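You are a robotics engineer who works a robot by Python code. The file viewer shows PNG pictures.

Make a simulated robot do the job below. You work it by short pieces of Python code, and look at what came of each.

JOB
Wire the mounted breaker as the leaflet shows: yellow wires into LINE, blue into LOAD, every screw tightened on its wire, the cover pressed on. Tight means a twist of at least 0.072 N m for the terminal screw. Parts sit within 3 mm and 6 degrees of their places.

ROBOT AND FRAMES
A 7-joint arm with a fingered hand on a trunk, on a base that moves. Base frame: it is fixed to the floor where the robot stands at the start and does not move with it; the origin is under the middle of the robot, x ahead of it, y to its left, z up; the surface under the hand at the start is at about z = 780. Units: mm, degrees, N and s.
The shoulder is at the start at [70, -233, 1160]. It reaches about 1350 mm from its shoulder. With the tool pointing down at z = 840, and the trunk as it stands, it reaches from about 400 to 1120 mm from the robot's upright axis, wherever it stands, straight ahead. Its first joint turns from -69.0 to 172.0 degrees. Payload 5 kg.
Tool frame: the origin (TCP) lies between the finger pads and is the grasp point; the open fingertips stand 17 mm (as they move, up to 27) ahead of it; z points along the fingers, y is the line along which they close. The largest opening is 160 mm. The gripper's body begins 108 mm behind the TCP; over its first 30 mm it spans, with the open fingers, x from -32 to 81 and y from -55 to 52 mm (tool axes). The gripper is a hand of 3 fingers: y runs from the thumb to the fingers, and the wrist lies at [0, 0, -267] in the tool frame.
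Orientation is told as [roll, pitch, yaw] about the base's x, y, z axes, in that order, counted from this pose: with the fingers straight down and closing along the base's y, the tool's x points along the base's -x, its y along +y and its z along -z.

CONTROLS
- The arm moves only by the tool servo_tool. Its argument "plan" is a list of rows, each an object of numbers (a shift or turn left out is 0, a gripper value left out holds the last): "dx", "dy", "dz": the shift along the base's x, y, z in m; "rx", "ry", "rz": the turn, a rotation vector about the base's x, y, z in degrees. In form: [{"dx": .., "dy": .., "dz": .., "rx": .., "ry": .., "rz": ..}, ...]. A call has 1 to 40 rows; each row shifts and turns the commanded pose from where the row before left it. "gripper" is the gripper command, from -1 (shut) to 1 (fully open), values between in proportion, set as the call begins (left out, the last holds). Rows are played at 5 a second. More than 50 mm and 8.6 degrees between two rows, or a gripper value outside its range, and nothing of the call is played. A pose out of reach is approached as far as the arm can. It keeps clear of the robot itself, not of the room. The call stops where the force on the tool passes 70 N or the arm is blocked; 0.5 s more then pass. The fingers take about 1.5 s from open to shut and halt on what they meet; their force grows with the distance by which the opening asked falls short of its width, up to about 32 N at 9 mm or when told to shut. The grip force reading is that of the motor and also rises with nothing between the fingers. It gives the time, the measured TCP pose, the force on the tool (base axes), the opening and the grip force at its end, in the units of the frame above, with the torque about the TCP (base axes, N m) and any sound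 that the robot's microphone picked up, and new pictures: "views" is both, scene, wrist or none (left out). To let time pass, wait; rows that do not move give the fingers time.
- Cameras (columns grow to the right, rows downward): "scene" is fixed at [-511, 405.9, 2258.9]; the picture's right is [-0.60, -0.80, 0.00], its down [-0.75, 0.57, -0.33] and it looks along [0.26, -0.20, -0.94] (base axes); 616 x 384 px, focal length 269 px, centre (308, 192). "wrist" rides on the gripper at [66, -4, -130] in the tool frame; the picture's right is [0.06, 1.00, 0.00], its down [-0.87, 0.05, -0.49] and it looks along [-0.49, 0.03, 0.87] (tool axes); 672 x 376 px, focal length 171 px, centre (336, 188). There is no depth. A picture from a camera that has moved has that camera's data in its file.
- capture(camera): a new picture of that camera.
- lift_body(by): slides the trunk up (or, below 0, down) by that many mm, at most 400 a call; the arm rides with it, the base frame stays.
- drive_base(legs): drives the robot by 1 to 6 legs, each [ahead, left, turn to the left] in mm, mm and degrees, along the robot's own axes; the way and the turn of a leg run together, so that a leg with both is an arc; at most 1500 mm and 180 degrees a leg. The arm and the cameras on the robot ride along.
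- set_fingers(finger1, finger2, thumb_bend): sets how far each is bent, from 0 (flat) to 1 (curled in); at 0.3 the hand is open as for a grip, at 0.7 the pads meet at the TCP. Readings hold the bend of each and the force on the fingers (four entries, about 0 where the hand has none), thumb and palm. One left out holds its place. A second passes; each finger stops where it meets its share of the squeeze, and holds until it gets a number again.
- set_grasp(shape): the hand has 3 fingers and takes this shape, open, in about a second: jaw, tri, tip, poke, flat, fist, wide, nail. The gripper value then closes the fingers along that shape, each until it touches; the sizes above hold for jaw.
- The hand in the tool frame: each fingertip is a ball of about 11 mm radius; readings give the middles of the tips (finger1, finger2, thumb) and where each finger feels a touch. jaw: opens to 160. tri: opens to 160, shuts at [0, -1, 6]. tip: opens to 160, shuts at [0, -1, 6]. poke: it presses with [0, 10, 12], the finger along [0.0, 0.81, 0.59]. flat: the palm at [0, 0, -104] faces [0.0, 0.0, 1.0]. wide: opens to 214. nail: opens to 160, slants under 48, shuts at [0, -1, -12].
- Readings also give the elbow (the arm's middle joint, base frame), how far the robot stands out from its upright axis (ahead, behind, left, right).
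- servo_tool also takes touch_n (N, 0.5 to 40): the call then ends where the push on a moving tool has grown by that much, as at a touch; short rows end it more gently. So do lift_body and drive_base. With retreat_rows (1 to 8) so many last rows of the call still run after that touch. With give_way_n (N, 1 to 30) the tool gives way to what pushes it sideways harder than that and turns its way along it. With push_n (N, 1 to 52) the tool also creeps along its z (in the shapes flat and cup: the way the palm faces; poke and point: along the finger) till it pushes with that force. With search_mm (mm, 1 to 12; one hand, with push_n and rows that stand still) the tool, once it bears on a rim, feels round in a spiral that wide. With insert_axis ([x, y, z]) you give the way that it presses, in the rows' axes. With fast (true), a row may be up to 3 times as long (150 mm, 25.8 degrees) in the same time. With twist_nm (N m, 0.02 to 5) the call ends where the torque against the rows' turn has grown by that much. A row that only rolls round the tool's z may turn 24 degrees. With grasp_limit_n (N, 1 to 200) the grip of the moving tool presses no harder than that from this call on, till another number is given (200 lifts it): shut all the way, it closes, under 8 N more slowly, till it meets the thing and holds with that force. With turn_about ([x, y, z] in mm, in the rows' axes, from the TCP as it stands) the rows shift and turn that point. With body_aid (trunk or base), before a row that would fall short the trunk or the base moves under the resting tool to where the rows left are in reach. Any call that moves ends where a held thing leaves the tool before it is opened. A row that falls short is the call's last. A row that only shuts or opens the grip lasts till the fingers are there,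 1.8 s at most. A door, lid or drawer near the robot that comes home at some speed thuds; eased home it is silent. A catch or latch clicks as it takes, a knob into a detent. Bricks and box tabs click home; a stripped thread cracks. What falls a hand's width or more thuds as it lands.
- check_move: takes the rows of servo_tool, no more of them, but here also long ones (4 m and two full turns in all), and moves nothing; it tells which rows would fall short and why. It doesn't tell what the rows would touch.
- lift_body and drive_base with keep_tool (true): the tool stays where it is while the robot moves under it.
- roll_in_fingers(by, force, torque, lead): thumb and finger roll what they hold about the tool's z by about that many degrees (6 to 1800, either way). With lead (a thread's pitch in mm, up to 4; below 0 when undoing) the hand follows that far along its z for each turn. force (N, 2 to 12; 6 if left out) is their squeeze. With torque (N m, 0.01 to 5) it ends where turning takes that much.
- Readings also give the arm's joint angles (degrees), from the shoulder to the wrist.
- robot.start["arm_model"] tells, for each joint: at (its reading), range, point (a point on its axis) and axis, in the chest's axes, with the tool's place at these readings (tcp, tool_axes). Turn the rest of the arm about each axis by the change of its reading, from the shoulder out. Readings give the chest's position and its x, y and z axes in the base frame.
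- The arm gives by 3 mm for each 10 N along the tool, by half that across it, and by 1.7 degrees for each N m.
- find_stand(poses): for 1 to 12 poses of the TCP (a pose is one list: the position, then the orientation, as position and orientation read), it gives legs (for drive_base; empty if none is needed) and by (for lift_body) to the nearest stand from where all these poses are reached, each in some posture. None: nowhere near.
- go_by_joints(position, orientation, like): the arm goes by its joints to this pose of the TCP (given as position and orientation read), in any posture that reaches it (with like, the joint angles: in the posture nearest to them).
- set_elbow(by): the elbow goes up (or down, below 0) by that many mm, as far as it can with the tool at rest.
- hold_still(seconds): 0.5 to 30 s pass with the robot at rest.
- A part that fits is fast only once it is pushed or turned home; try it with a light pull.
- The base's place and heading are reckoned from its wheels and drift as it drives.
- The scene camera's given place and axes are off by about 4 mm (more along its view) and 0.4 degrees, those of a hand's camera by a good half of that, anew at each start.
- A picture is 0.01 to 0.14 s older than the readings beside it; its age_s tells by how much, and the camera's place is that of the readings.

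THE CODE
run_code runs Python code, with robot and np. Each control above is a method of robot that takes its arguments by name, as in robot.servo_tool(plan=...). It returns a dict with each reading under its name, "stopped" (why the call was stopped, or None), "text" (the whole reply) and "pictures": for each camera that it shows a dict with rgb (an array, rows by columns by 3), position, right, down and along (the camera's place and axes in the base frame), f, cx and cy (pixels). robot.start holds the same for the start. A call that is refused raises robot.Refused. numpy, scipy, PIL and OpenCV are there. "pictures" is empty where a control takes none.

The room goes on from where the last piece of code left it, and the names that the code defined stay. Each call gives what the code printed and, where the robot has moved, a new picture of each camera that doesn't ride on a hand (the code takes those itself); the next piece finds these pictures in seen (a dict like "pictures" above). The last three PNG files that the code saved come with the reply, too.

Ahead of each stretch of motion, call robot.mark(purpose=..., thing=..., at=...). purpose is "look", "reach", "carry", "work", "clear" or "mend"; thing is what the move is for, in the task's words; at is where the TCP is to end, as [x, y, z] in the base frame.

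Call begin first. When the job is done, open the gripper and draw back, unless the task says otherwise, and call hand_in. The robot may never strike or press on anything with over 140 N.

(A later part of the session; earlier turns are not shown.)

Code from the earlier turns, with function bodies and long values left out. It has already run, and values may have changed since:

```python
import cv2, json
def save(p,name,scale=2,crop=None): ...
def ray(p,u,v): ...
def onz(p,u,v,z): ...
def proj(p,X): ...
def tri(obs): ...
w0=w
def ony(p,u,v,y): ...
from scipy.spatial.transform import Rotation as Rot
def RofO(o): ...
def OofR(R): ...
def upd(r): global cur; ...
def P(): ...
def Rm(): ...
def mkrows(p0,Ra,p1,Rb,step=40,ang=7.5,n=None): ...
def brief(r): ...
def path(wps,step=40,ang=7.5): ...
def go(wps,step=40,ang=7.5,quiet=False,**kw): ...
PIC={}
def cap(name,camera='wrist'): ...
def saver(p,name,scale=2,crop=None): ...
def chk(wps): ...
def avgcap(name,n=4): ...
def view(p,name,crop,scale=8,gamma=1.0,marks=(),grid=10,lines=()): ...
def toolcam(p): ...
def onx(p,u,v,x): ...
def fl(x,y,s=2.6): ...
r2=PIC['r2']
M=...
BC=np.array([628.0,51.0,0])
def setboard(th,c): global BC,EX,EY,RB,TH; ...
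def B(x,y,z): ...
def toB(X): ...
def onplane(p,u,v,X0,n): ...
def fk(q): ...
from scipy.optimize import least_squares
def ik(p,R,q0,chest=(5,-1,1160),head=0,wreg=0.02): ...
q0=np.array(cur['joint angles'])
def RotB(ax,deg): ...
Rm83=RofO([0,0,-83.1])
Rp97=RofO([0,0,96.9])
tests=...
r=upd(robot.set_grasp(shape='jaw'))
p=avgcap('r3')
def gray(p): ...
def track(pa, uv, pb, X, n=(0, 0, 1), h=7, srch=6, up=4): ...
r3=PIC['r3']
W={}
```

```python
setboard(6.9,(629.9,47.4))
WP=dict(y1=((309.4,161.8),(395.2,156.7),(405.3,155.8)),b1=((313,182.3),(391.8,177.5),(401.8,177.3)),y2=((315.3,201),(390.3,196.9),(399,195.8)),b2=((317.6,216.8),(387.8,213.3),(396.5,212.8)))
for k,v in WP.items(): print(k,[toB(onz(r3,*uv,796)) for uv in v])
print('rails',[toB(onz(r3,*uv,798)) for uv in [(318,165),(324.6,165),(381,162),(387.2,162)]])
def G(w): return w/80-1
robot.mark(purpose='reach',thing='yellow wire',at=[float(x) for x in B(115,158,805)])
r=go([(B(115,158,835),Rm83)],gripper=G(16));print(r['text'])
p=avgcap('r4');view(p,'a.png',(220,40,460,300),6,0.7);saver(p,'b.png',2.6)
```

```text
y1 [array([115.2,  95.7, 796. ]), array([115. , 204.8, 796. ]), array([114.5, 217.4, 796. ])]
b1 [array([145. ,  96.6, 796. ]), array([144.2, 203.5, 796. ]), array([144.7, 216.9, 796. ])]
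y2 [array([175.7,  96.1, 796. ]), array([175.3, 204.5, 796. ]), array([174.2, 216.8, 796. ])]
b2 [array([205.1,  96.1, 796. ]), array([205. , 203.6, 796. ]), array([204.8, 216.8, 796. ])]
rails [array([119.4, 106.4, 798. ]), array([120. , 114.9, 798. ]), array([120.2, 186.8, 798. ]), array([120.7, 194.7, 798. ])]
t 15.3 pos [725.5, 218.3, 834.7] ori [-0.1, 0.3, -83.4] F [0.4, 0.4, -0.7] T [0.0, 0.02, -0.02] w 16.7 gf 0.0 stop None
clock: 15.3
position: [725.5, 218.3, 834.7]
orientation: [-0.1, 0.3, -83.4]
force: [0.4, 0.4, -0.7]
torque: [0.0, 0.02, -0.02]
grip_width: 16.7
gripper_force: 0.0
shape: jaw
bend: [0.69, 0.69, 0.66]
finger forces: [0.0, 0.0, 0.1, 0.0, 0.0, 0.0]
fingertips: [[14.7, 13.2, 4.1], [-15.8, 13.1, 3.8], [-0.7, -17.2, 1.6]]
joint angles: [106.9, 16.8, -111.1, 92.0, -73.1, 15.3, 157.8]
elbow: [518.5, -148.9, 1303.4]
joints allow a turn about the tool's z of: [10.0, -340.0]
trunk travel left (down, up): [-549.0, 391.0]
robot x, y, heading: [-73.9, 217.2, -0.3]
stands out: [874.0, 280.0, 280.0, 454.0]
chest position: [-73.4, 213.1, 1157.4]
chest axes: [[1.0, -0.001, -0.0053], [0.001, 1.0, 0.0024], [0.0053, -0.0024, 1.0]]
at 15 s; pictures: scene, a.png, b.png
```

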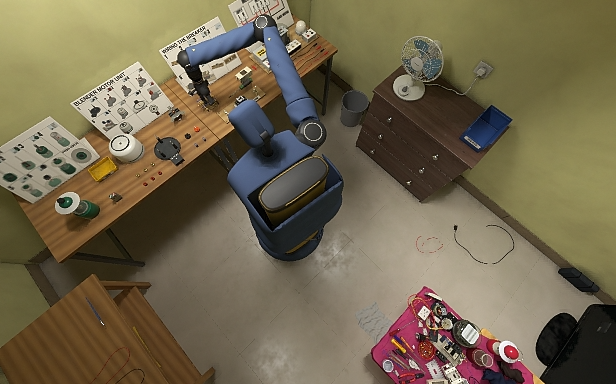

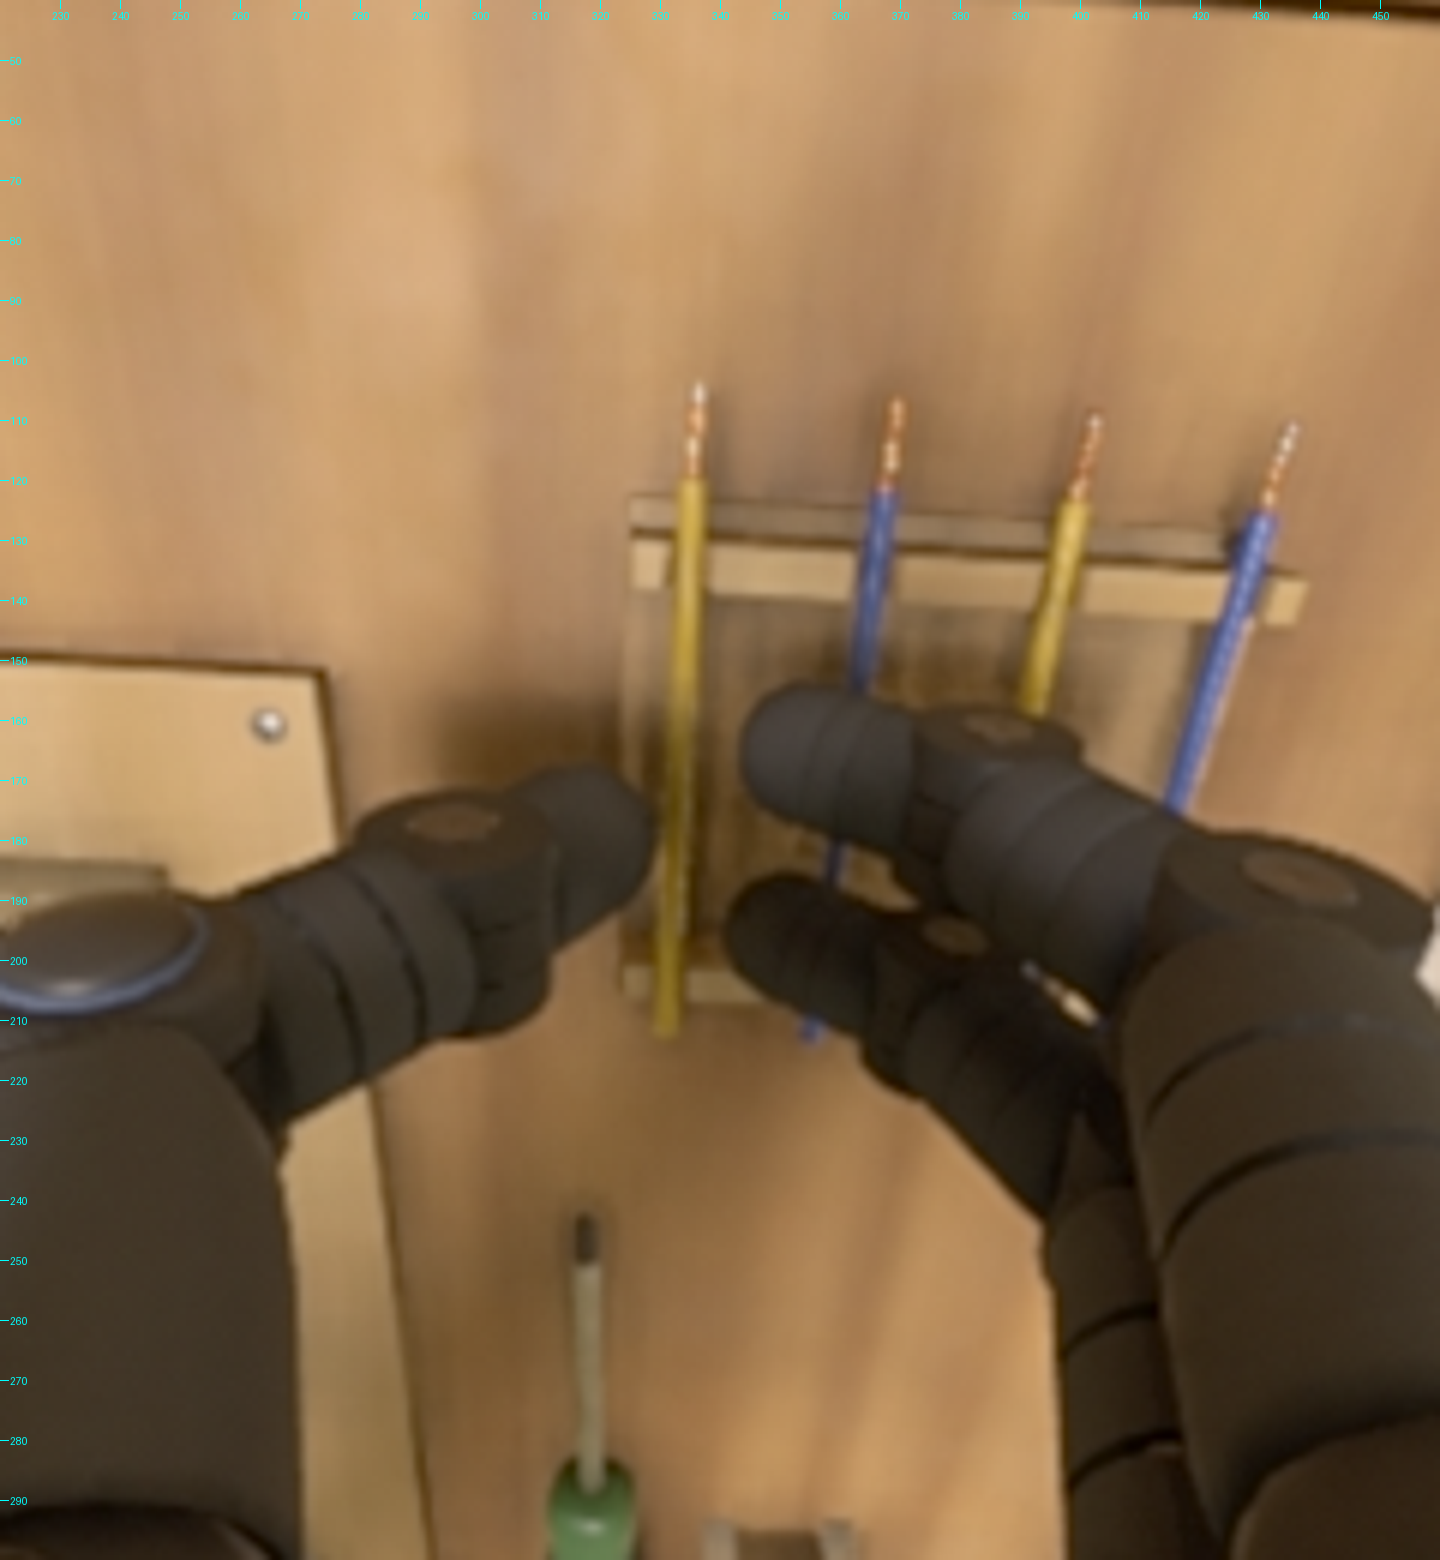

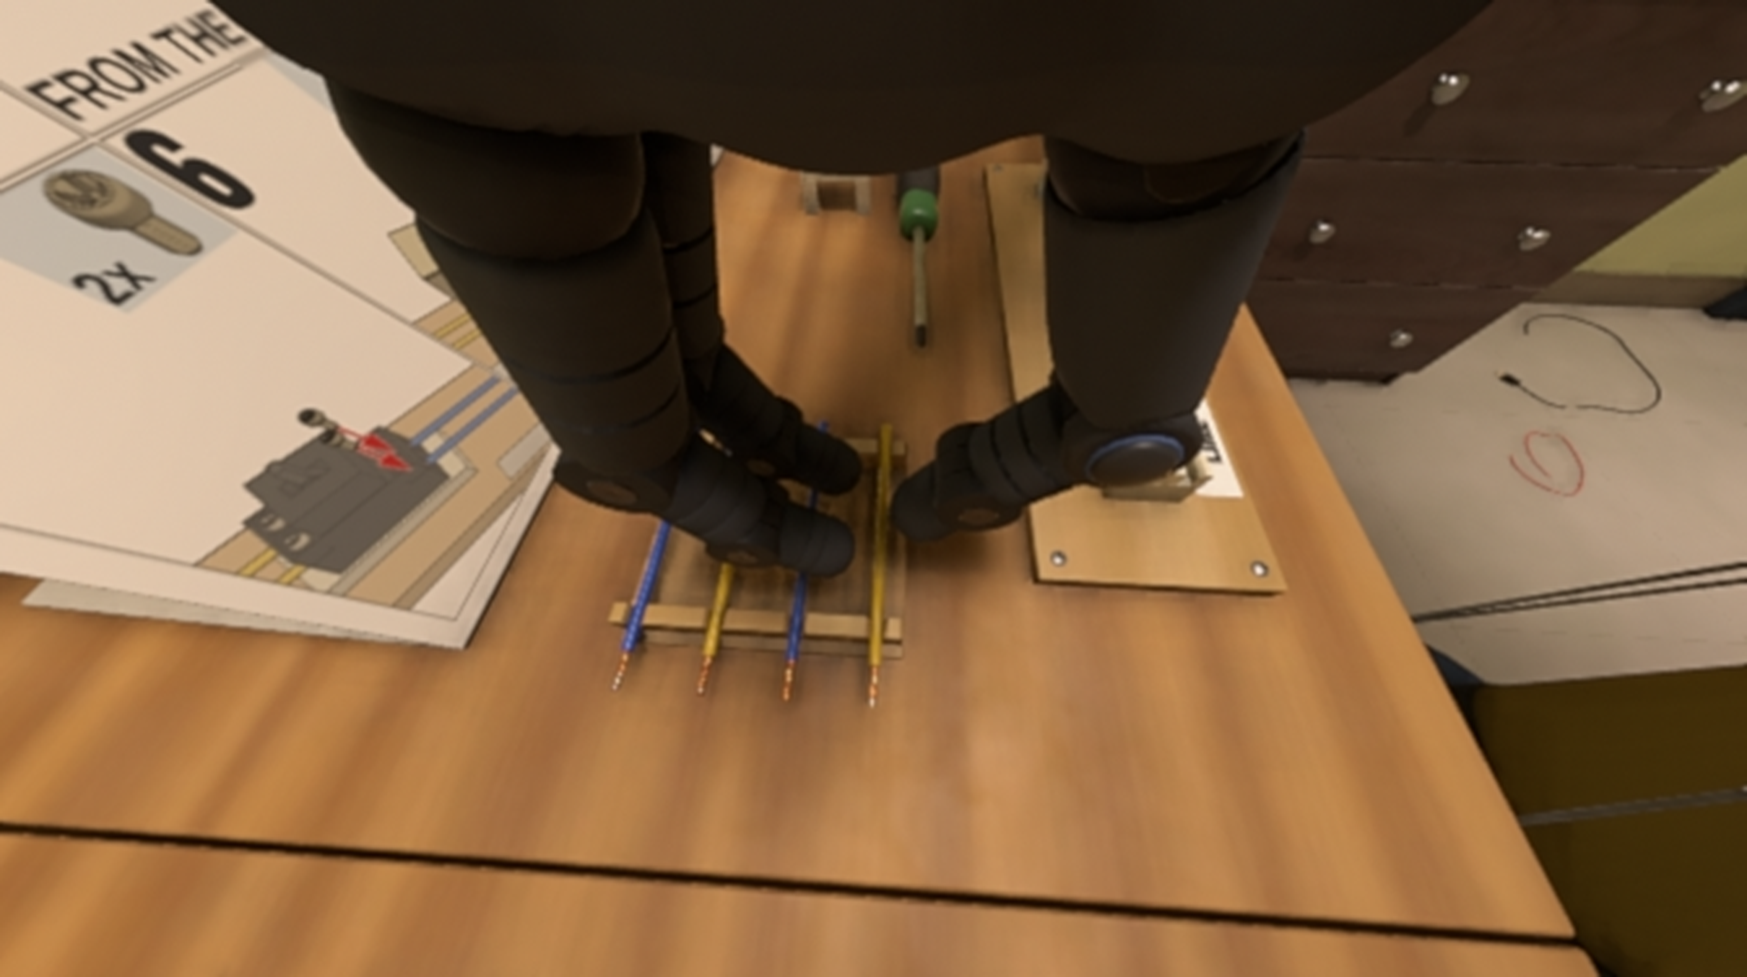

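```python
r4=PIC['r4']
print(robot.check_move(plan=[dict(dz=0.0)])['text'])
OBS=[]  # (pic name, point name, u, v)
for k,(a,b) in M.items():
    if k in('sdhole','sdneck','y1b'): continue
    OBS+=[('w0',k,*a),('r2',k,*b)]
    uv,sc=track(r2,b,r3,W[k])
    if sc>0.95: OBS.append(('r3',k,*uv))
for k,v in WP.items():
    OBS+=[('r3',k+'r',*v[0]),('r3',k+'i',*v[1]),('r3',k+'t',*v[2])]
OBS+=[('r4','bsFL',264.7,160.7),('r4','y1i',335.3,120),('r4','b1i',367.3,121.5),('r4','y2i',399,123.3),('r4','b2i',430.3,125.2),('r4','y1r',330.8,212.6),('r4','b1r',354.5,213.5),
('r4','y1t',336.5,103.8),('r4','b1t',369.7,106),('r4','y2t',402.8,109),('r4','b2t',435.8,110.3),('r4','cFL',273.6,152.4),('r4','bsNL',*fl(1260,568.5)),('w0','bsNL',256.3,112.5)]
def corr(p,c,shift=None):
    R=p['R'];dR=R@Rot.from_rotvec(np.radians(c[3:6])).as_matrix()@R.T
    q=dict(p);q['position']=np.array(p['position'])+R@c[:3]
    for k in('right','down','along'): q[k]=dR@np.array(p[k])
    if shift is not None:
        Rs=Rot.from_rotvec(np.radians(shift[3:6])).as_matrix()
        q['position']=q['position']+shift[:3]
        for k in('right','down','along'): q[k]=Rs@q[k]
    return q
OLD=('w0','r2','l1')
def ba(OBS,verbose=True):
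    pn=sorted({o[0] for o in OBS});from collections import Counter
    cnt=Counter(o[1] for o in OBS);names=[k for k in cnt if cnt[k]>1];ob=[o for o in OBS if cnt[o[1]]>1]
    X0=np.array([tri([(PIC[o[0]],o[2],o[3]) for o in ob if o[1]==k])[0] for k in names])
    ix={k:i for i,k in enumerate(names)}
    def unpack(x):
        c=x[:6];od=x[6:9];sh=x[9:9+6*len(pn)].reshape(-1,6);X=x[9+6*len(pn):].reshape(-1,3)
        cams={}
        for i,n in enumerate(pn):
            s_=sh[i].copy()
            if n in OLD: s_[:2]+=od[:2];s_[5]+=od[2]
            cams[n]=corr(PIC[n],c,s_)
        return c,od,sh,X,cams
    def f(x):
        c,od,sh,X,cams=unpack(x)
        r=[(proj(cams[o[0]],X[ix[o[1]]])-o[2:4])/0.35 for o in ob]
        return np.r_[np.ravel(r),c[:3]/2.5,c[3:]/0.3,od/[10,10,1],(sh/[.5,.5,.5,.1,.1,.1]).ravel()]
    s=least_squares(f,np.r_[np.zeros(9+6*len(pn)),X0.ravel()],loss='soft_l1')
    c,od,sh,X,cams=unpack(s.x)
    if verbose:
        with np.printoptions(precision=2): print('cam',c,'odo',od,'rms',np.sqrt(np.mean(s.fun[:2*len(ob)]**2))*.35);print(dict(zip(pn,sh)))
    return c,dict(zip(names,X)),cams
CC,PT,CAMS=ba(OBS)
for k,X in PT.items(): print(k,toB(X))
T4=toolcam(corr(r4,CC))
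print('thumb tip',onx(T4,317.7,179,-0.5),'f1',onx(T4,355,165.3,15.2),'f2',onx(T4,351.3,195.8,-15.2))
print('thumb dip',onx(T4,295.5,177,12),'f1 dip',onx(T4,386,161.5,27),'f2 dip',onx(T4,379.5,196,-3),'thumb pip',onx(T4,237,196,14),'f1 pip',onx(T4,436.5,186,28))
```

```text
every row is in reach
fingertips at the last pose, as now bent (base frame): [[736.0, 235.0, 830.0], [740.0, 206.0, 830.0], [709.0, 217.0, 832.0]]
cam [ 2.12 -0.3  -0.    0.04  0.12  0.02] odo [ 1.78 -2.81  0.05] rms 0.14342599873829215
{'r2': array([-0.  ,  0.03, -0.1 , -0.01, -0.  , -0.03]), 'r3': array([-0.03, -0.03, -0.6 ,  0.02,  0.03, -0.01]), 'r4': array([ 0.02,  0.04,  0.64, -0.02, -0.02,  0.  ]), 'w0': array([ 0.01, -0.03,  0.09, -0.04,  0.  ,  0.03])}
bsFL [ 37.6 156.4 789.1]
bsFR [  37.9 -152.9  792. ]
bsNR [ -43.6 -155.6  790.2]
cFL [ 46.5 165.1 785.4]
labLINE1 [-28.4  62.3 791.2]
labLINE2 [-28.7 122.2 791. ]
labLOAD [ -28.  -120.6  791.6]
scrLn [-12.1  28.9 824.1]
scrLf [  6.2  28.4 823. ]
topNL [-20.   18.2 836. ]
topFL [ 13.9  19.4 836.3]
topFR [ 14.  -21.4 835.3]
topNR [-20.6 -21.4 834.6]
baseFL [ 17.7  50.1 798.5]
baseNL [-22.6  49.4 797.4]
sadLn [-16.9 122.2 813.5]
sadLm [ -2.7 122.2 814.4]
sadLf [ 12.4 122.2 812.7]
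sadRn [ -16.6 -121.7  814.3]
sadRm [  -2.2 -120.2  815.5]
sadRf [  12.3 -119.6  815.7]
y1a [112.2  95.9 797.1]
y2a [172.1  96.8 796.2]
b2a [202.3  96.5 795.9]
y1r [112.1  95.8 795.6]
y1i [111.3 203.4 798.4]
y1t [111.6 216.7 796.4]
b1r [141.2  96.8 796.5]
b1i [141.4 203.4 795.2]
b1t [141.5 216.5 795.9]
y2i [170.7 203.7 797.3]
y2t [171.2 216.  796.4]
b2i [201.3 203.5 795.2]
b2t [201.9 216.5 795.2]
bsNL [-44.  156.  789.8]
thumb tip [ -0.5 -16.9   6. ] f1 [15.2 14.1  3.9] f2 [-15.2  14.3   4.7]
thumb dip [ 12.  -30.9 -17.8] f1 dip [ 27.   32.7 -15.5] f2 dip [ -3.   34.3 -13.1] thumb pip [ 14.  -56.2 -49.4] f1 pip [ 28.   49.8 -51.3]
at 15 s; pictures: scene
```

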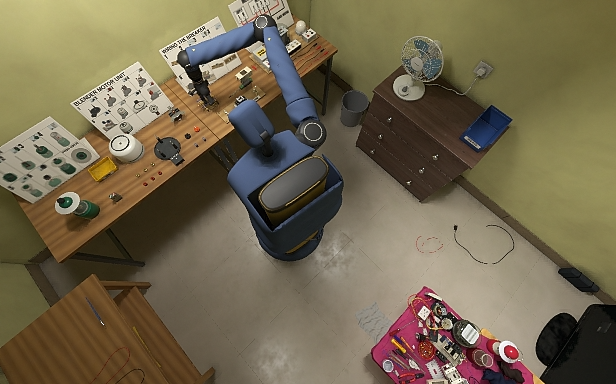

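```python
c_=B(-2.7,0.3,0);setboard(7.0,c_[:2]);print(BC)
Rm83=RofO([0,0,-83]);Rp97=RofO([0,0,97])
print({k:toB(PT[k]) for k in PT if k[0] in 'yb' and k[1] in '12'})
r=go([(B(116.2,156.5,822),Rm83,20),(B(116.2,156.5,804.5),Rm83,5)],touch_n=3)
print(toB(P()),r['fingertips'],r['finger forces'])
p=avgcap('r5');view(p,'a.png',(260,70,440,250),8,0.7)
```

```text
[627.2  47.4   0. ]
{'y1a': array([115. ,  95.4, 797.1]), 'y2a': array([175. ,  96.2, 796.2]), 'b2a': array([205.1,  95.8, 795.9]), 'y1r': array([114.9,  95.3, 795.6]), 'y1i': array([114.4, 202.9, 798.4]), 'y1t': array([114.7, 216.2, 796.4]), 'b1r': array([144.1,  96.3, 796.5]), 'b1i': array([144.4, 202.8, 795.2]), 'b1t': array([144.5, 216. , 795.9]), 'y2i': array([173.7, 203.1, 797.3]), 'y2t': array([174.3, 215.4, 796.4]), 'b2i': array([204.4, 202.8, 795.2]), 'b2t': array([205. , 215.9, 795.2])}
t 17.2 pos [723.2, 216.2, 809.1] ori [0.0, -0.4, -82.7] F [-0.9, 0.1, 1.1] T [0.01, 0.01, -0.01] w 15.5 gf 0.1 stop stopped in row 5: the force on the tool changed by as much as was asked; the commanded pose now lies on the row's line, as far along as the tool got
[115.9 155.9 809.1] [[15.3, 17.9, 6.0], [-14.9, 16.6, 6.2], [-0.1, -19.7, 4.5]] [0.6, 0.6, 0.0, 0.1, 0.0, 0.0]
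at 17 s; pictures: scene, a.png
```

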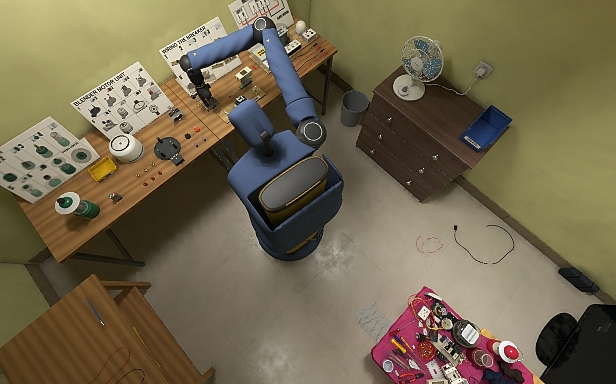

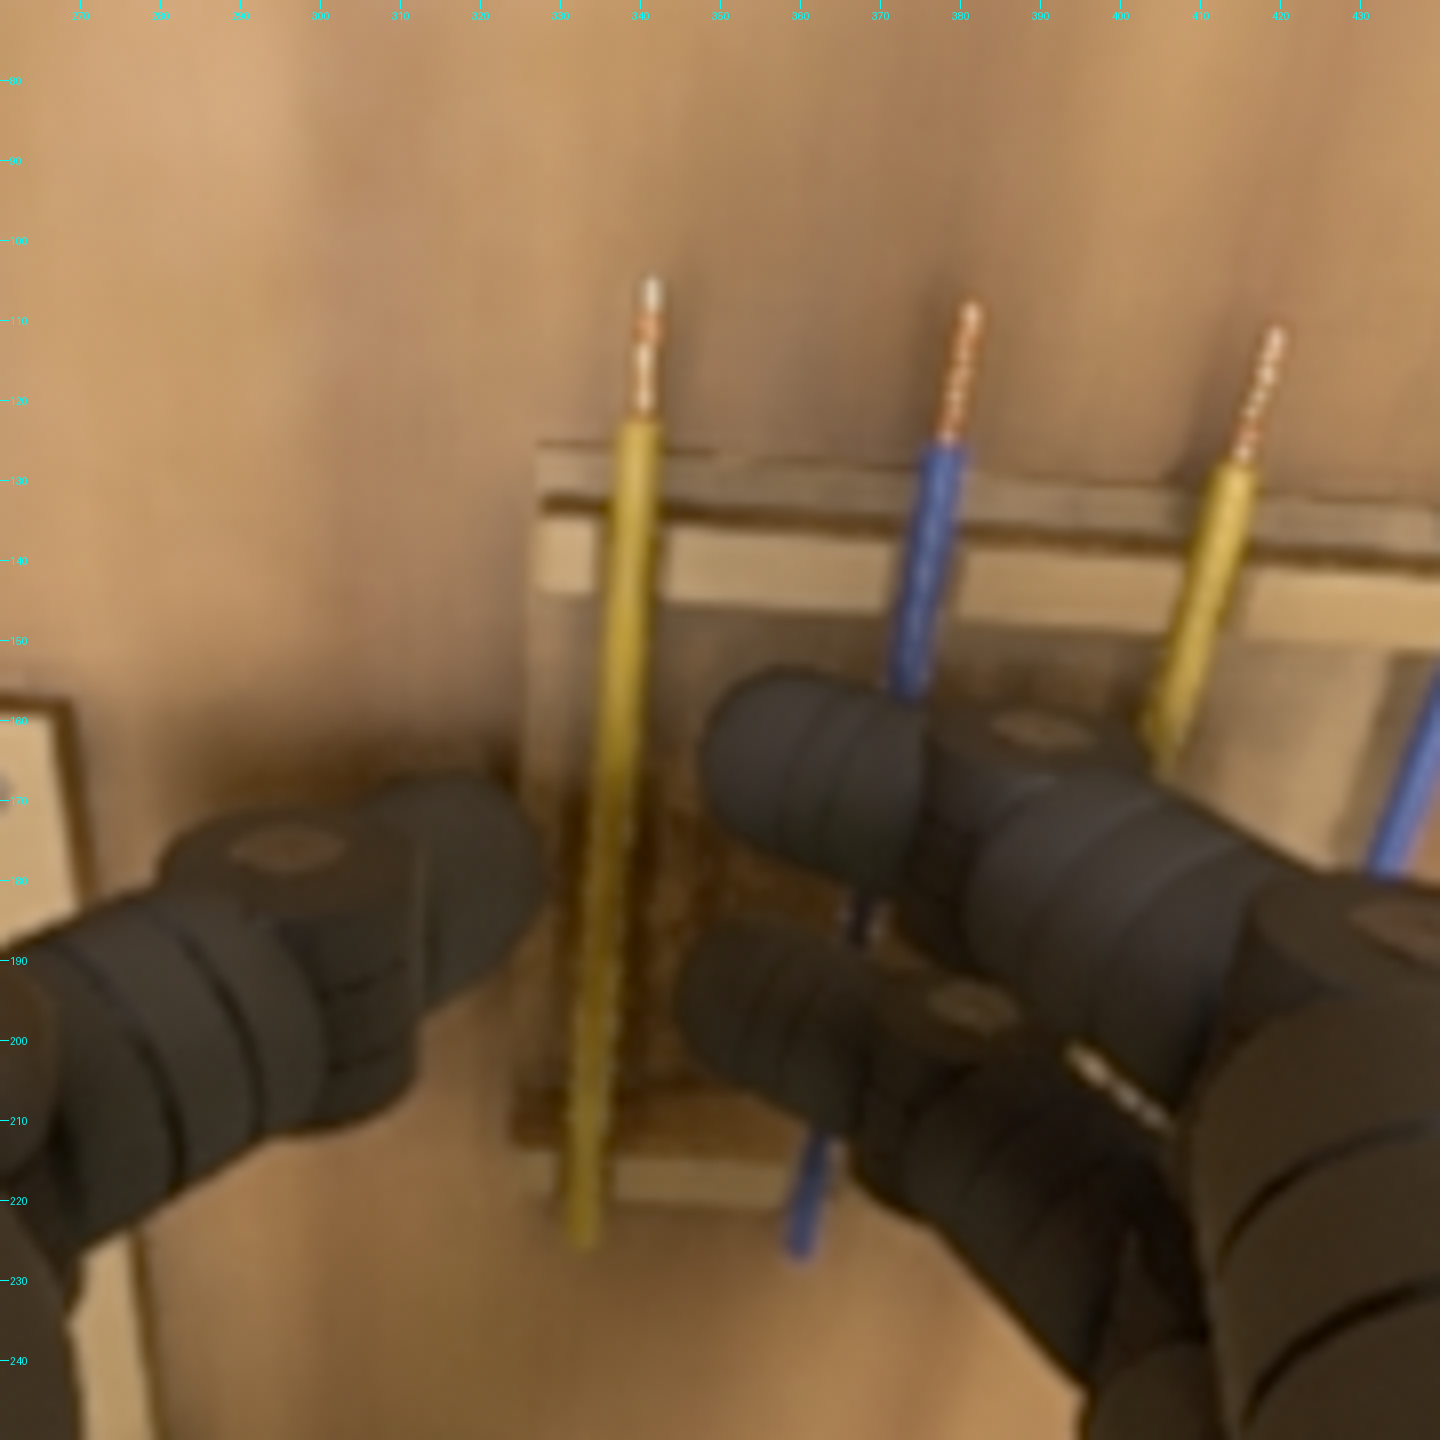

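```python
r=go([(B(114.4,156.5,808),Rm83,1.2),(B(114.4,156.5,804.5),Rm83,2)],gripper=G(10),touch_n=3)
print(toB(P()),r['fingertips'],r['finger forces'])
p=avgcap('r6');view(p,'a.png',(290,90,410,240),8,0.7)
```

```text
t 18.6 pos [721.4, 216.7, 806.8] ori [0.3, 0.2, -83.2] F [0.2, -0.1, -1.3] T [0.02, -0.01, 0.04] w 9.4 gf 0.0 stop stopped in row 4: the force on the tool changed by as much as was asked; the commanded pose now lies on the row's line, as far along as the tool got
[114.1 156.6 806.8] [[14.9, 14.5, 6.8], [-14.5, 15.0, 6.0], [-0.2, -18.1, 5.2]] [0.1, 0.0, 0.1, 0.0, 0.0, 0.0]
at 19 s; pictures: scene, a.png
```

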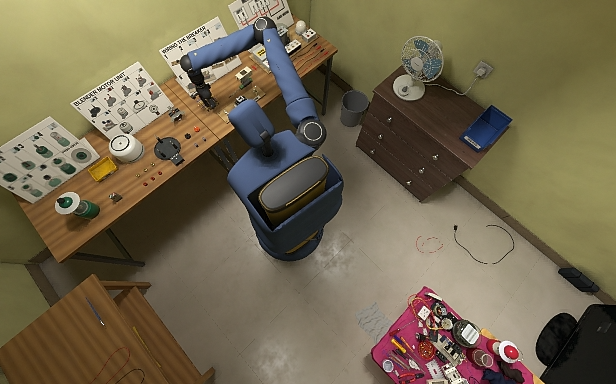

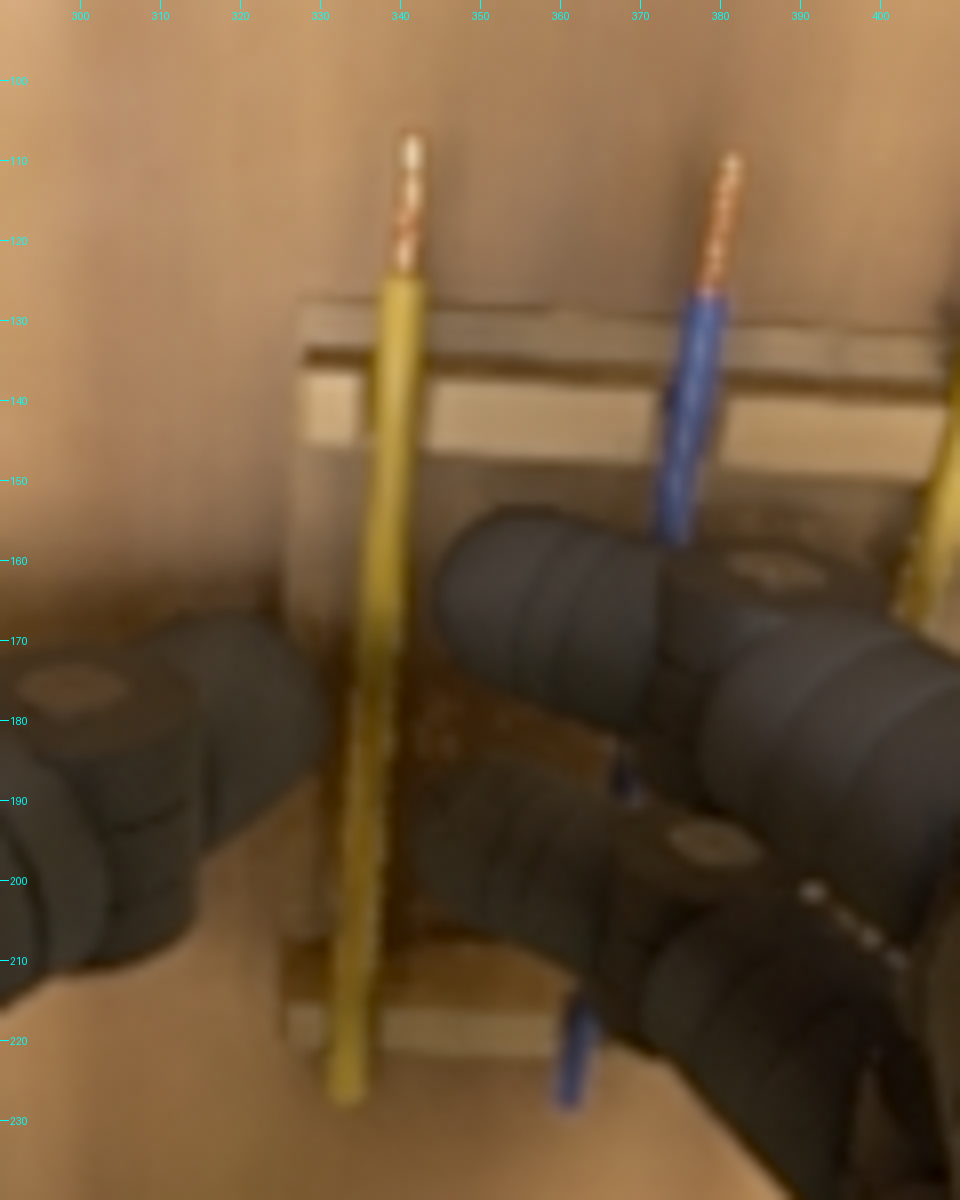

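```python
r=upd(robot.servo_tool(plan=[dict(dz=-0.002,dx=-0.0005)],touch_n=2.5));brief(r);print(r['finger forces'])
r=upd(robot.servo_tool(plan=[{},{},{}],gripper=-1,grasp_limit_n=8));print(r['text'])
p=avgcap('r7');view(p,'a.png',(290,90,410,240),8,0.7)
```

```text
t 19.2 pos [720.4, 218.2, 805.2] ori [0.3, 0.2, -83.2] F [-0.3, 0.4, -0.9] T [0.0, -0.03, -0.03] w 9.2 gf 0.1 stop None
[0.0, 0.0, 0.0, 0.0, 0.1, 0.0]
clock: 20.3
position: [720.5, 218.2, 805.3]
orientation: [0.3, 0.2, -83.2]
force: [0.1, 0.0, 0.8]
mean force: [-0.05, 0.22, 0.0]
torque: [0.02, -0.03, -0.02]
grip_width: 0.0
gripper_force: 7.7
shape: jaw
bend: [0.7, 0.7, 0.7]
finger forces: [2.9, 3.4, 0.0, 0.1, 6.0, 0.1]
fingertips: [[15.5, 10.7, 6.7], [-14.4, 11.0, 5.8], [-0.1, -11.2, 4.8]]
touch: [[15.9, 2.9, 7.9], [-14.5, 1.8, 8.4], [-0.4, -1.9, 8.0]]
joint angles: [105.2, 16.8, -112.2, 92.7, -71.5, 13.1, 158.5]
elbow: [525.4, -147.5, 1286.9]
joints allow a turn about the tool's z of: [10.0, -340.0]
trunk travel left (down, up): [-549.0, 391.0]
robot x, y, heading: [-73.9, 217.2, -0.3]
stands out: [865.0, 280.0, 280.0, 455.0]
chest position: [-71.5, 213.1, 1159.2]
chest axes: [[1.0, -0.0009, -0.0053], [0.001, 1.0, 0.0024], [0.0053, -0.0024, 1.0]]
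at 20 s; pictures: scene, a.png
```

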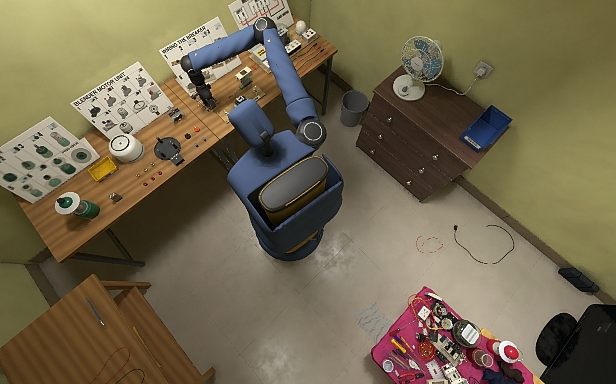

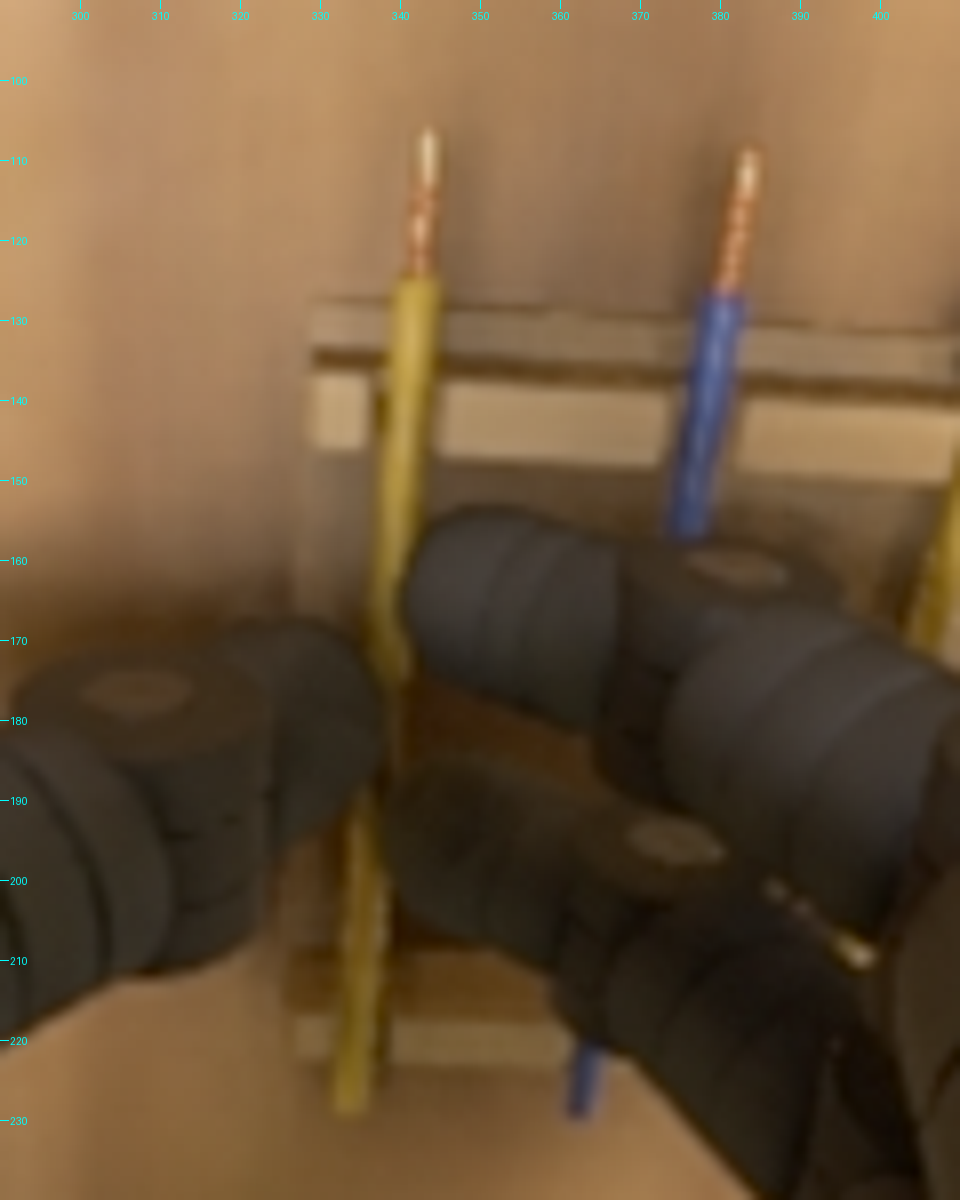

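```python
robot.mark(purpose='carry',thing='yellow wire',at=[float(x) for x in B(9,82,815)])
p0=toB(P())
r=go([(B(p0[0],p0[1],822),None,9),(B(105,152,850),RofO([0,0,-68])),(B(40,125,850),RofO([0,0,70])),(B(9,115,836),Rp97)],ang=8.3)
print(toB(P()),r['fingertips'],r.get('touch'),r['finger forces'])
p=avgcap('r8');view(p,'a.png',(250,0,430,250),6,0.6);saver(p,'b.png',2.6)
```

```text
t 25.9 pos [621.8, 163.5, 837.0] ori [-0.1, -0.3, 96.9] F [-0.5, 0.5, -0.4] T [0.03, 0.02, 0.0] w 0.0 gf 7.9 stop None
[  8.8 115.9 837. ] [[14.9, 6.4, 4.9], [-14.9, 6.8, 4.6], [0.3, -6.2, 2.8]] None [0.1, 0.0, 0.1, 0.0, 0.0, 0.0]
at 26 s; pictures: scene, a.png, b.png
```

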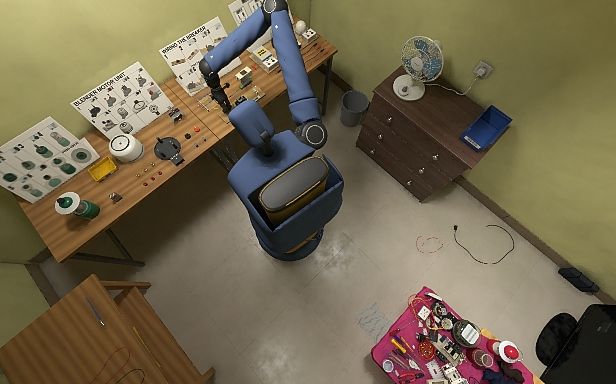

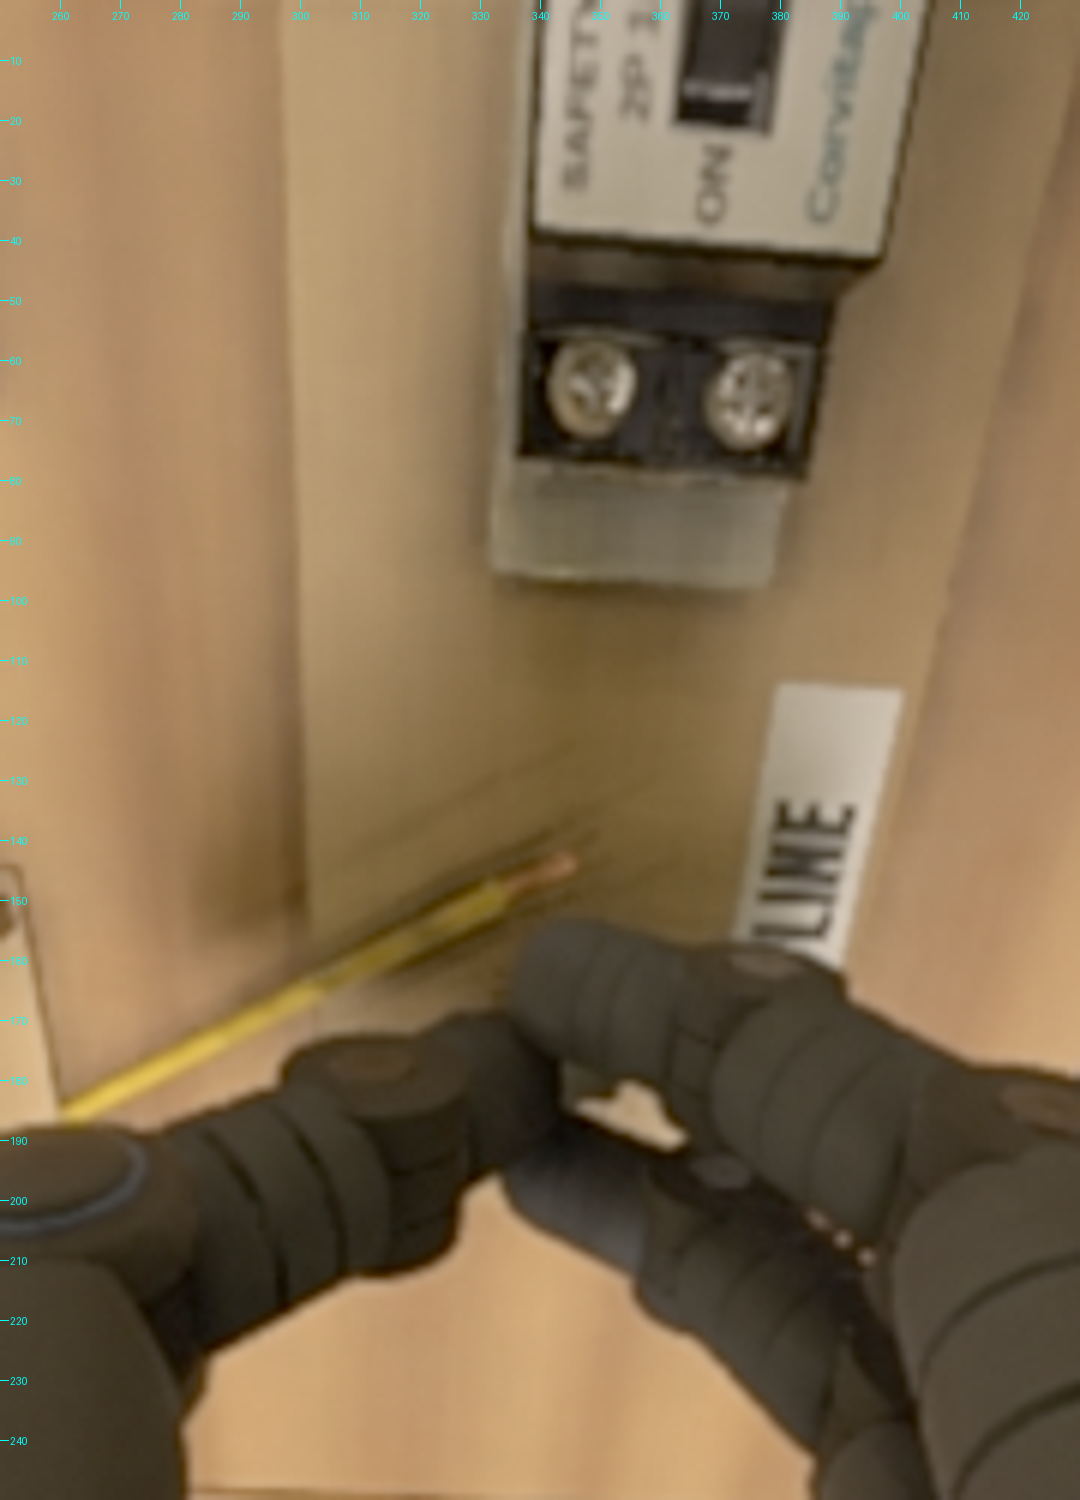

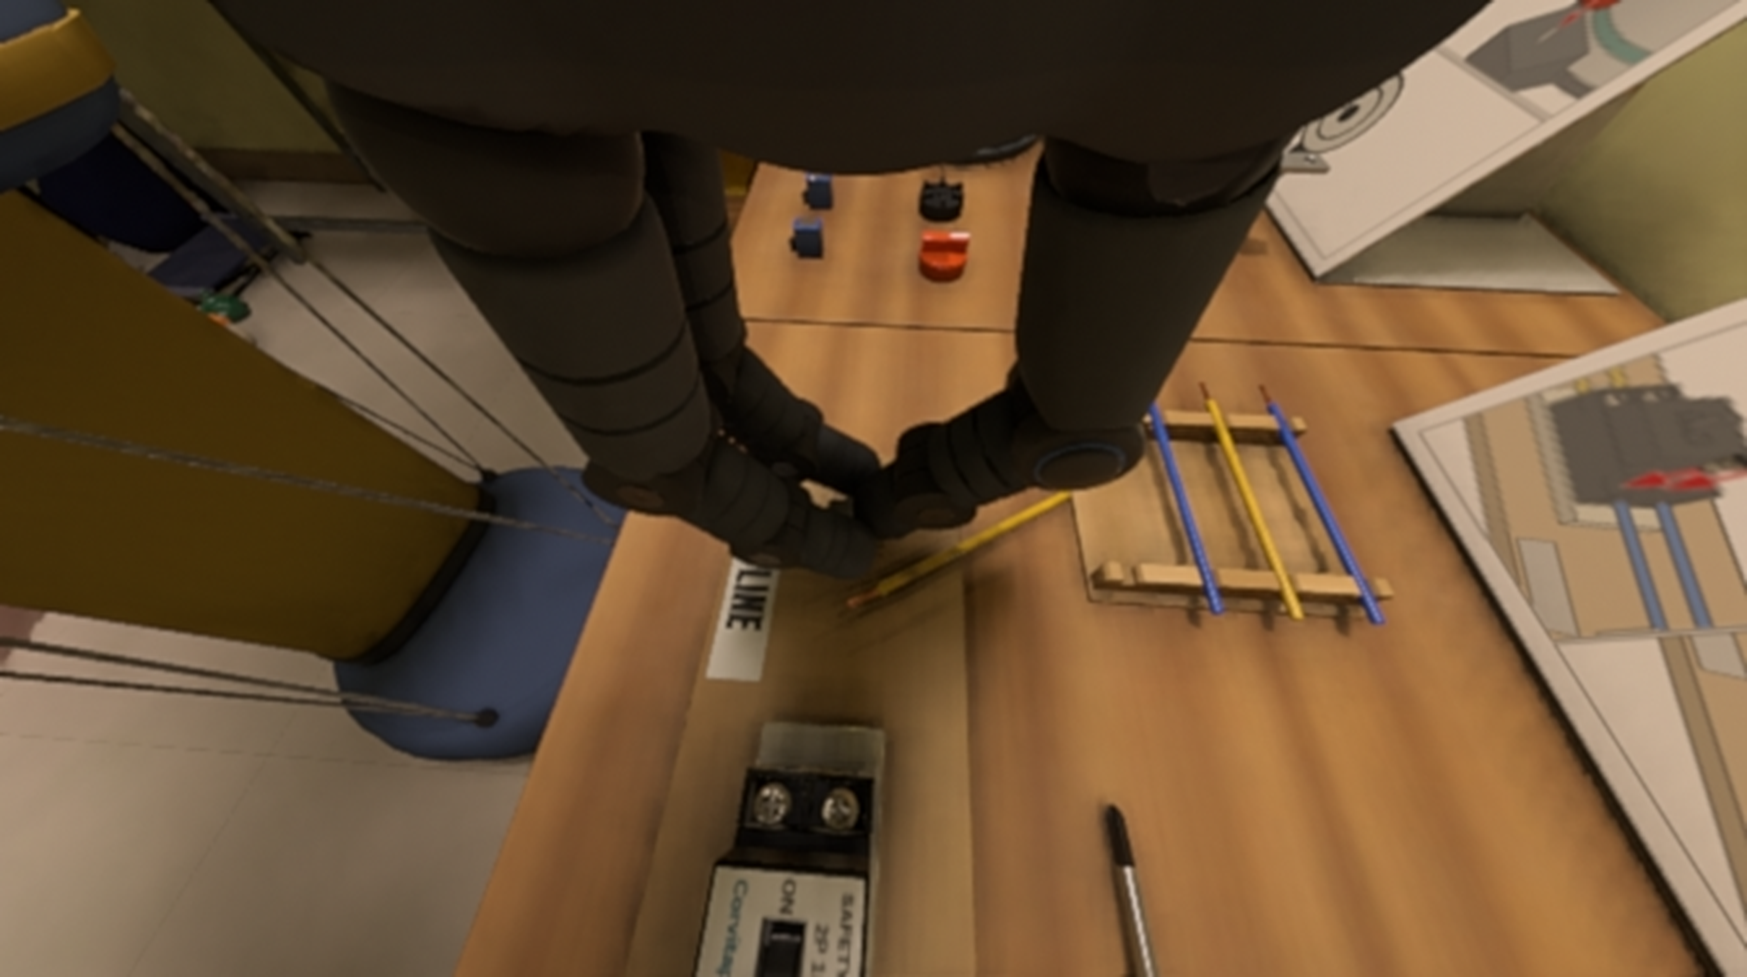

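```python
r8=PIC['r8'];q=corr(r8,CC)
view(r8,'a.png',(230,125,365,205),12,0.7)
view(r8,'b.png',(320,30,410,105),16,0.6)
for z in (792,796,800):
    print(z,[toB(onz(q,*uv,z)) for uv in [(346,143),(334,148.5),(301.5,165.7),(260,186)]])
print([toB(onz(q,*uv,782)) for uv in [(260,186)]])
print('edge',toB(onz(q,299,80,790)),toB(onz(q,301,150,790)),toB(onz(q,429,10,790)))
print('screws',toB(onz(q,348.5,64.3,823.5)),toB(onz(q,374.8,66.3,823.5)))
print('rack',toB(onz(q,253,144.5,783)),toB(onz(q,260,185,783)))
```

```text
792 [array([  2.6,  90.6, 792. ]), array([ 14.5,  97.1, 792. ]), array([ 48.9, 118.4, 792. ]), array([ 98.2, 147. , 792. ])]
796 [array([  2.9,  89.6, 796. ]), array([ 14.6,  95.9, 796. ]), array([ 48.1, 116.7, 796. ]), array([ 96.3, 144.6, 796. ])]
800 [array([  3.2,  88.5, 800. ]), array([ 14.6,  94.7, 800. ]), array([ 47.4, 115.1, 800. ]), array([ 94.4, 142.3, 800. ])]
[array([102.9, 152.8, 782. ])]
edge [ 48.5  38.9 790. ] [ 49.2 101.5 790. ] [-50.1 -11.5 790. ]
screws [  8.2  28.9 823.5] [ -9.9  28.9 823.5]
rack [102.  100.9 783. ] [102.2 150.8 783. ]
at 26 s; pictures: a.png, b.png
```

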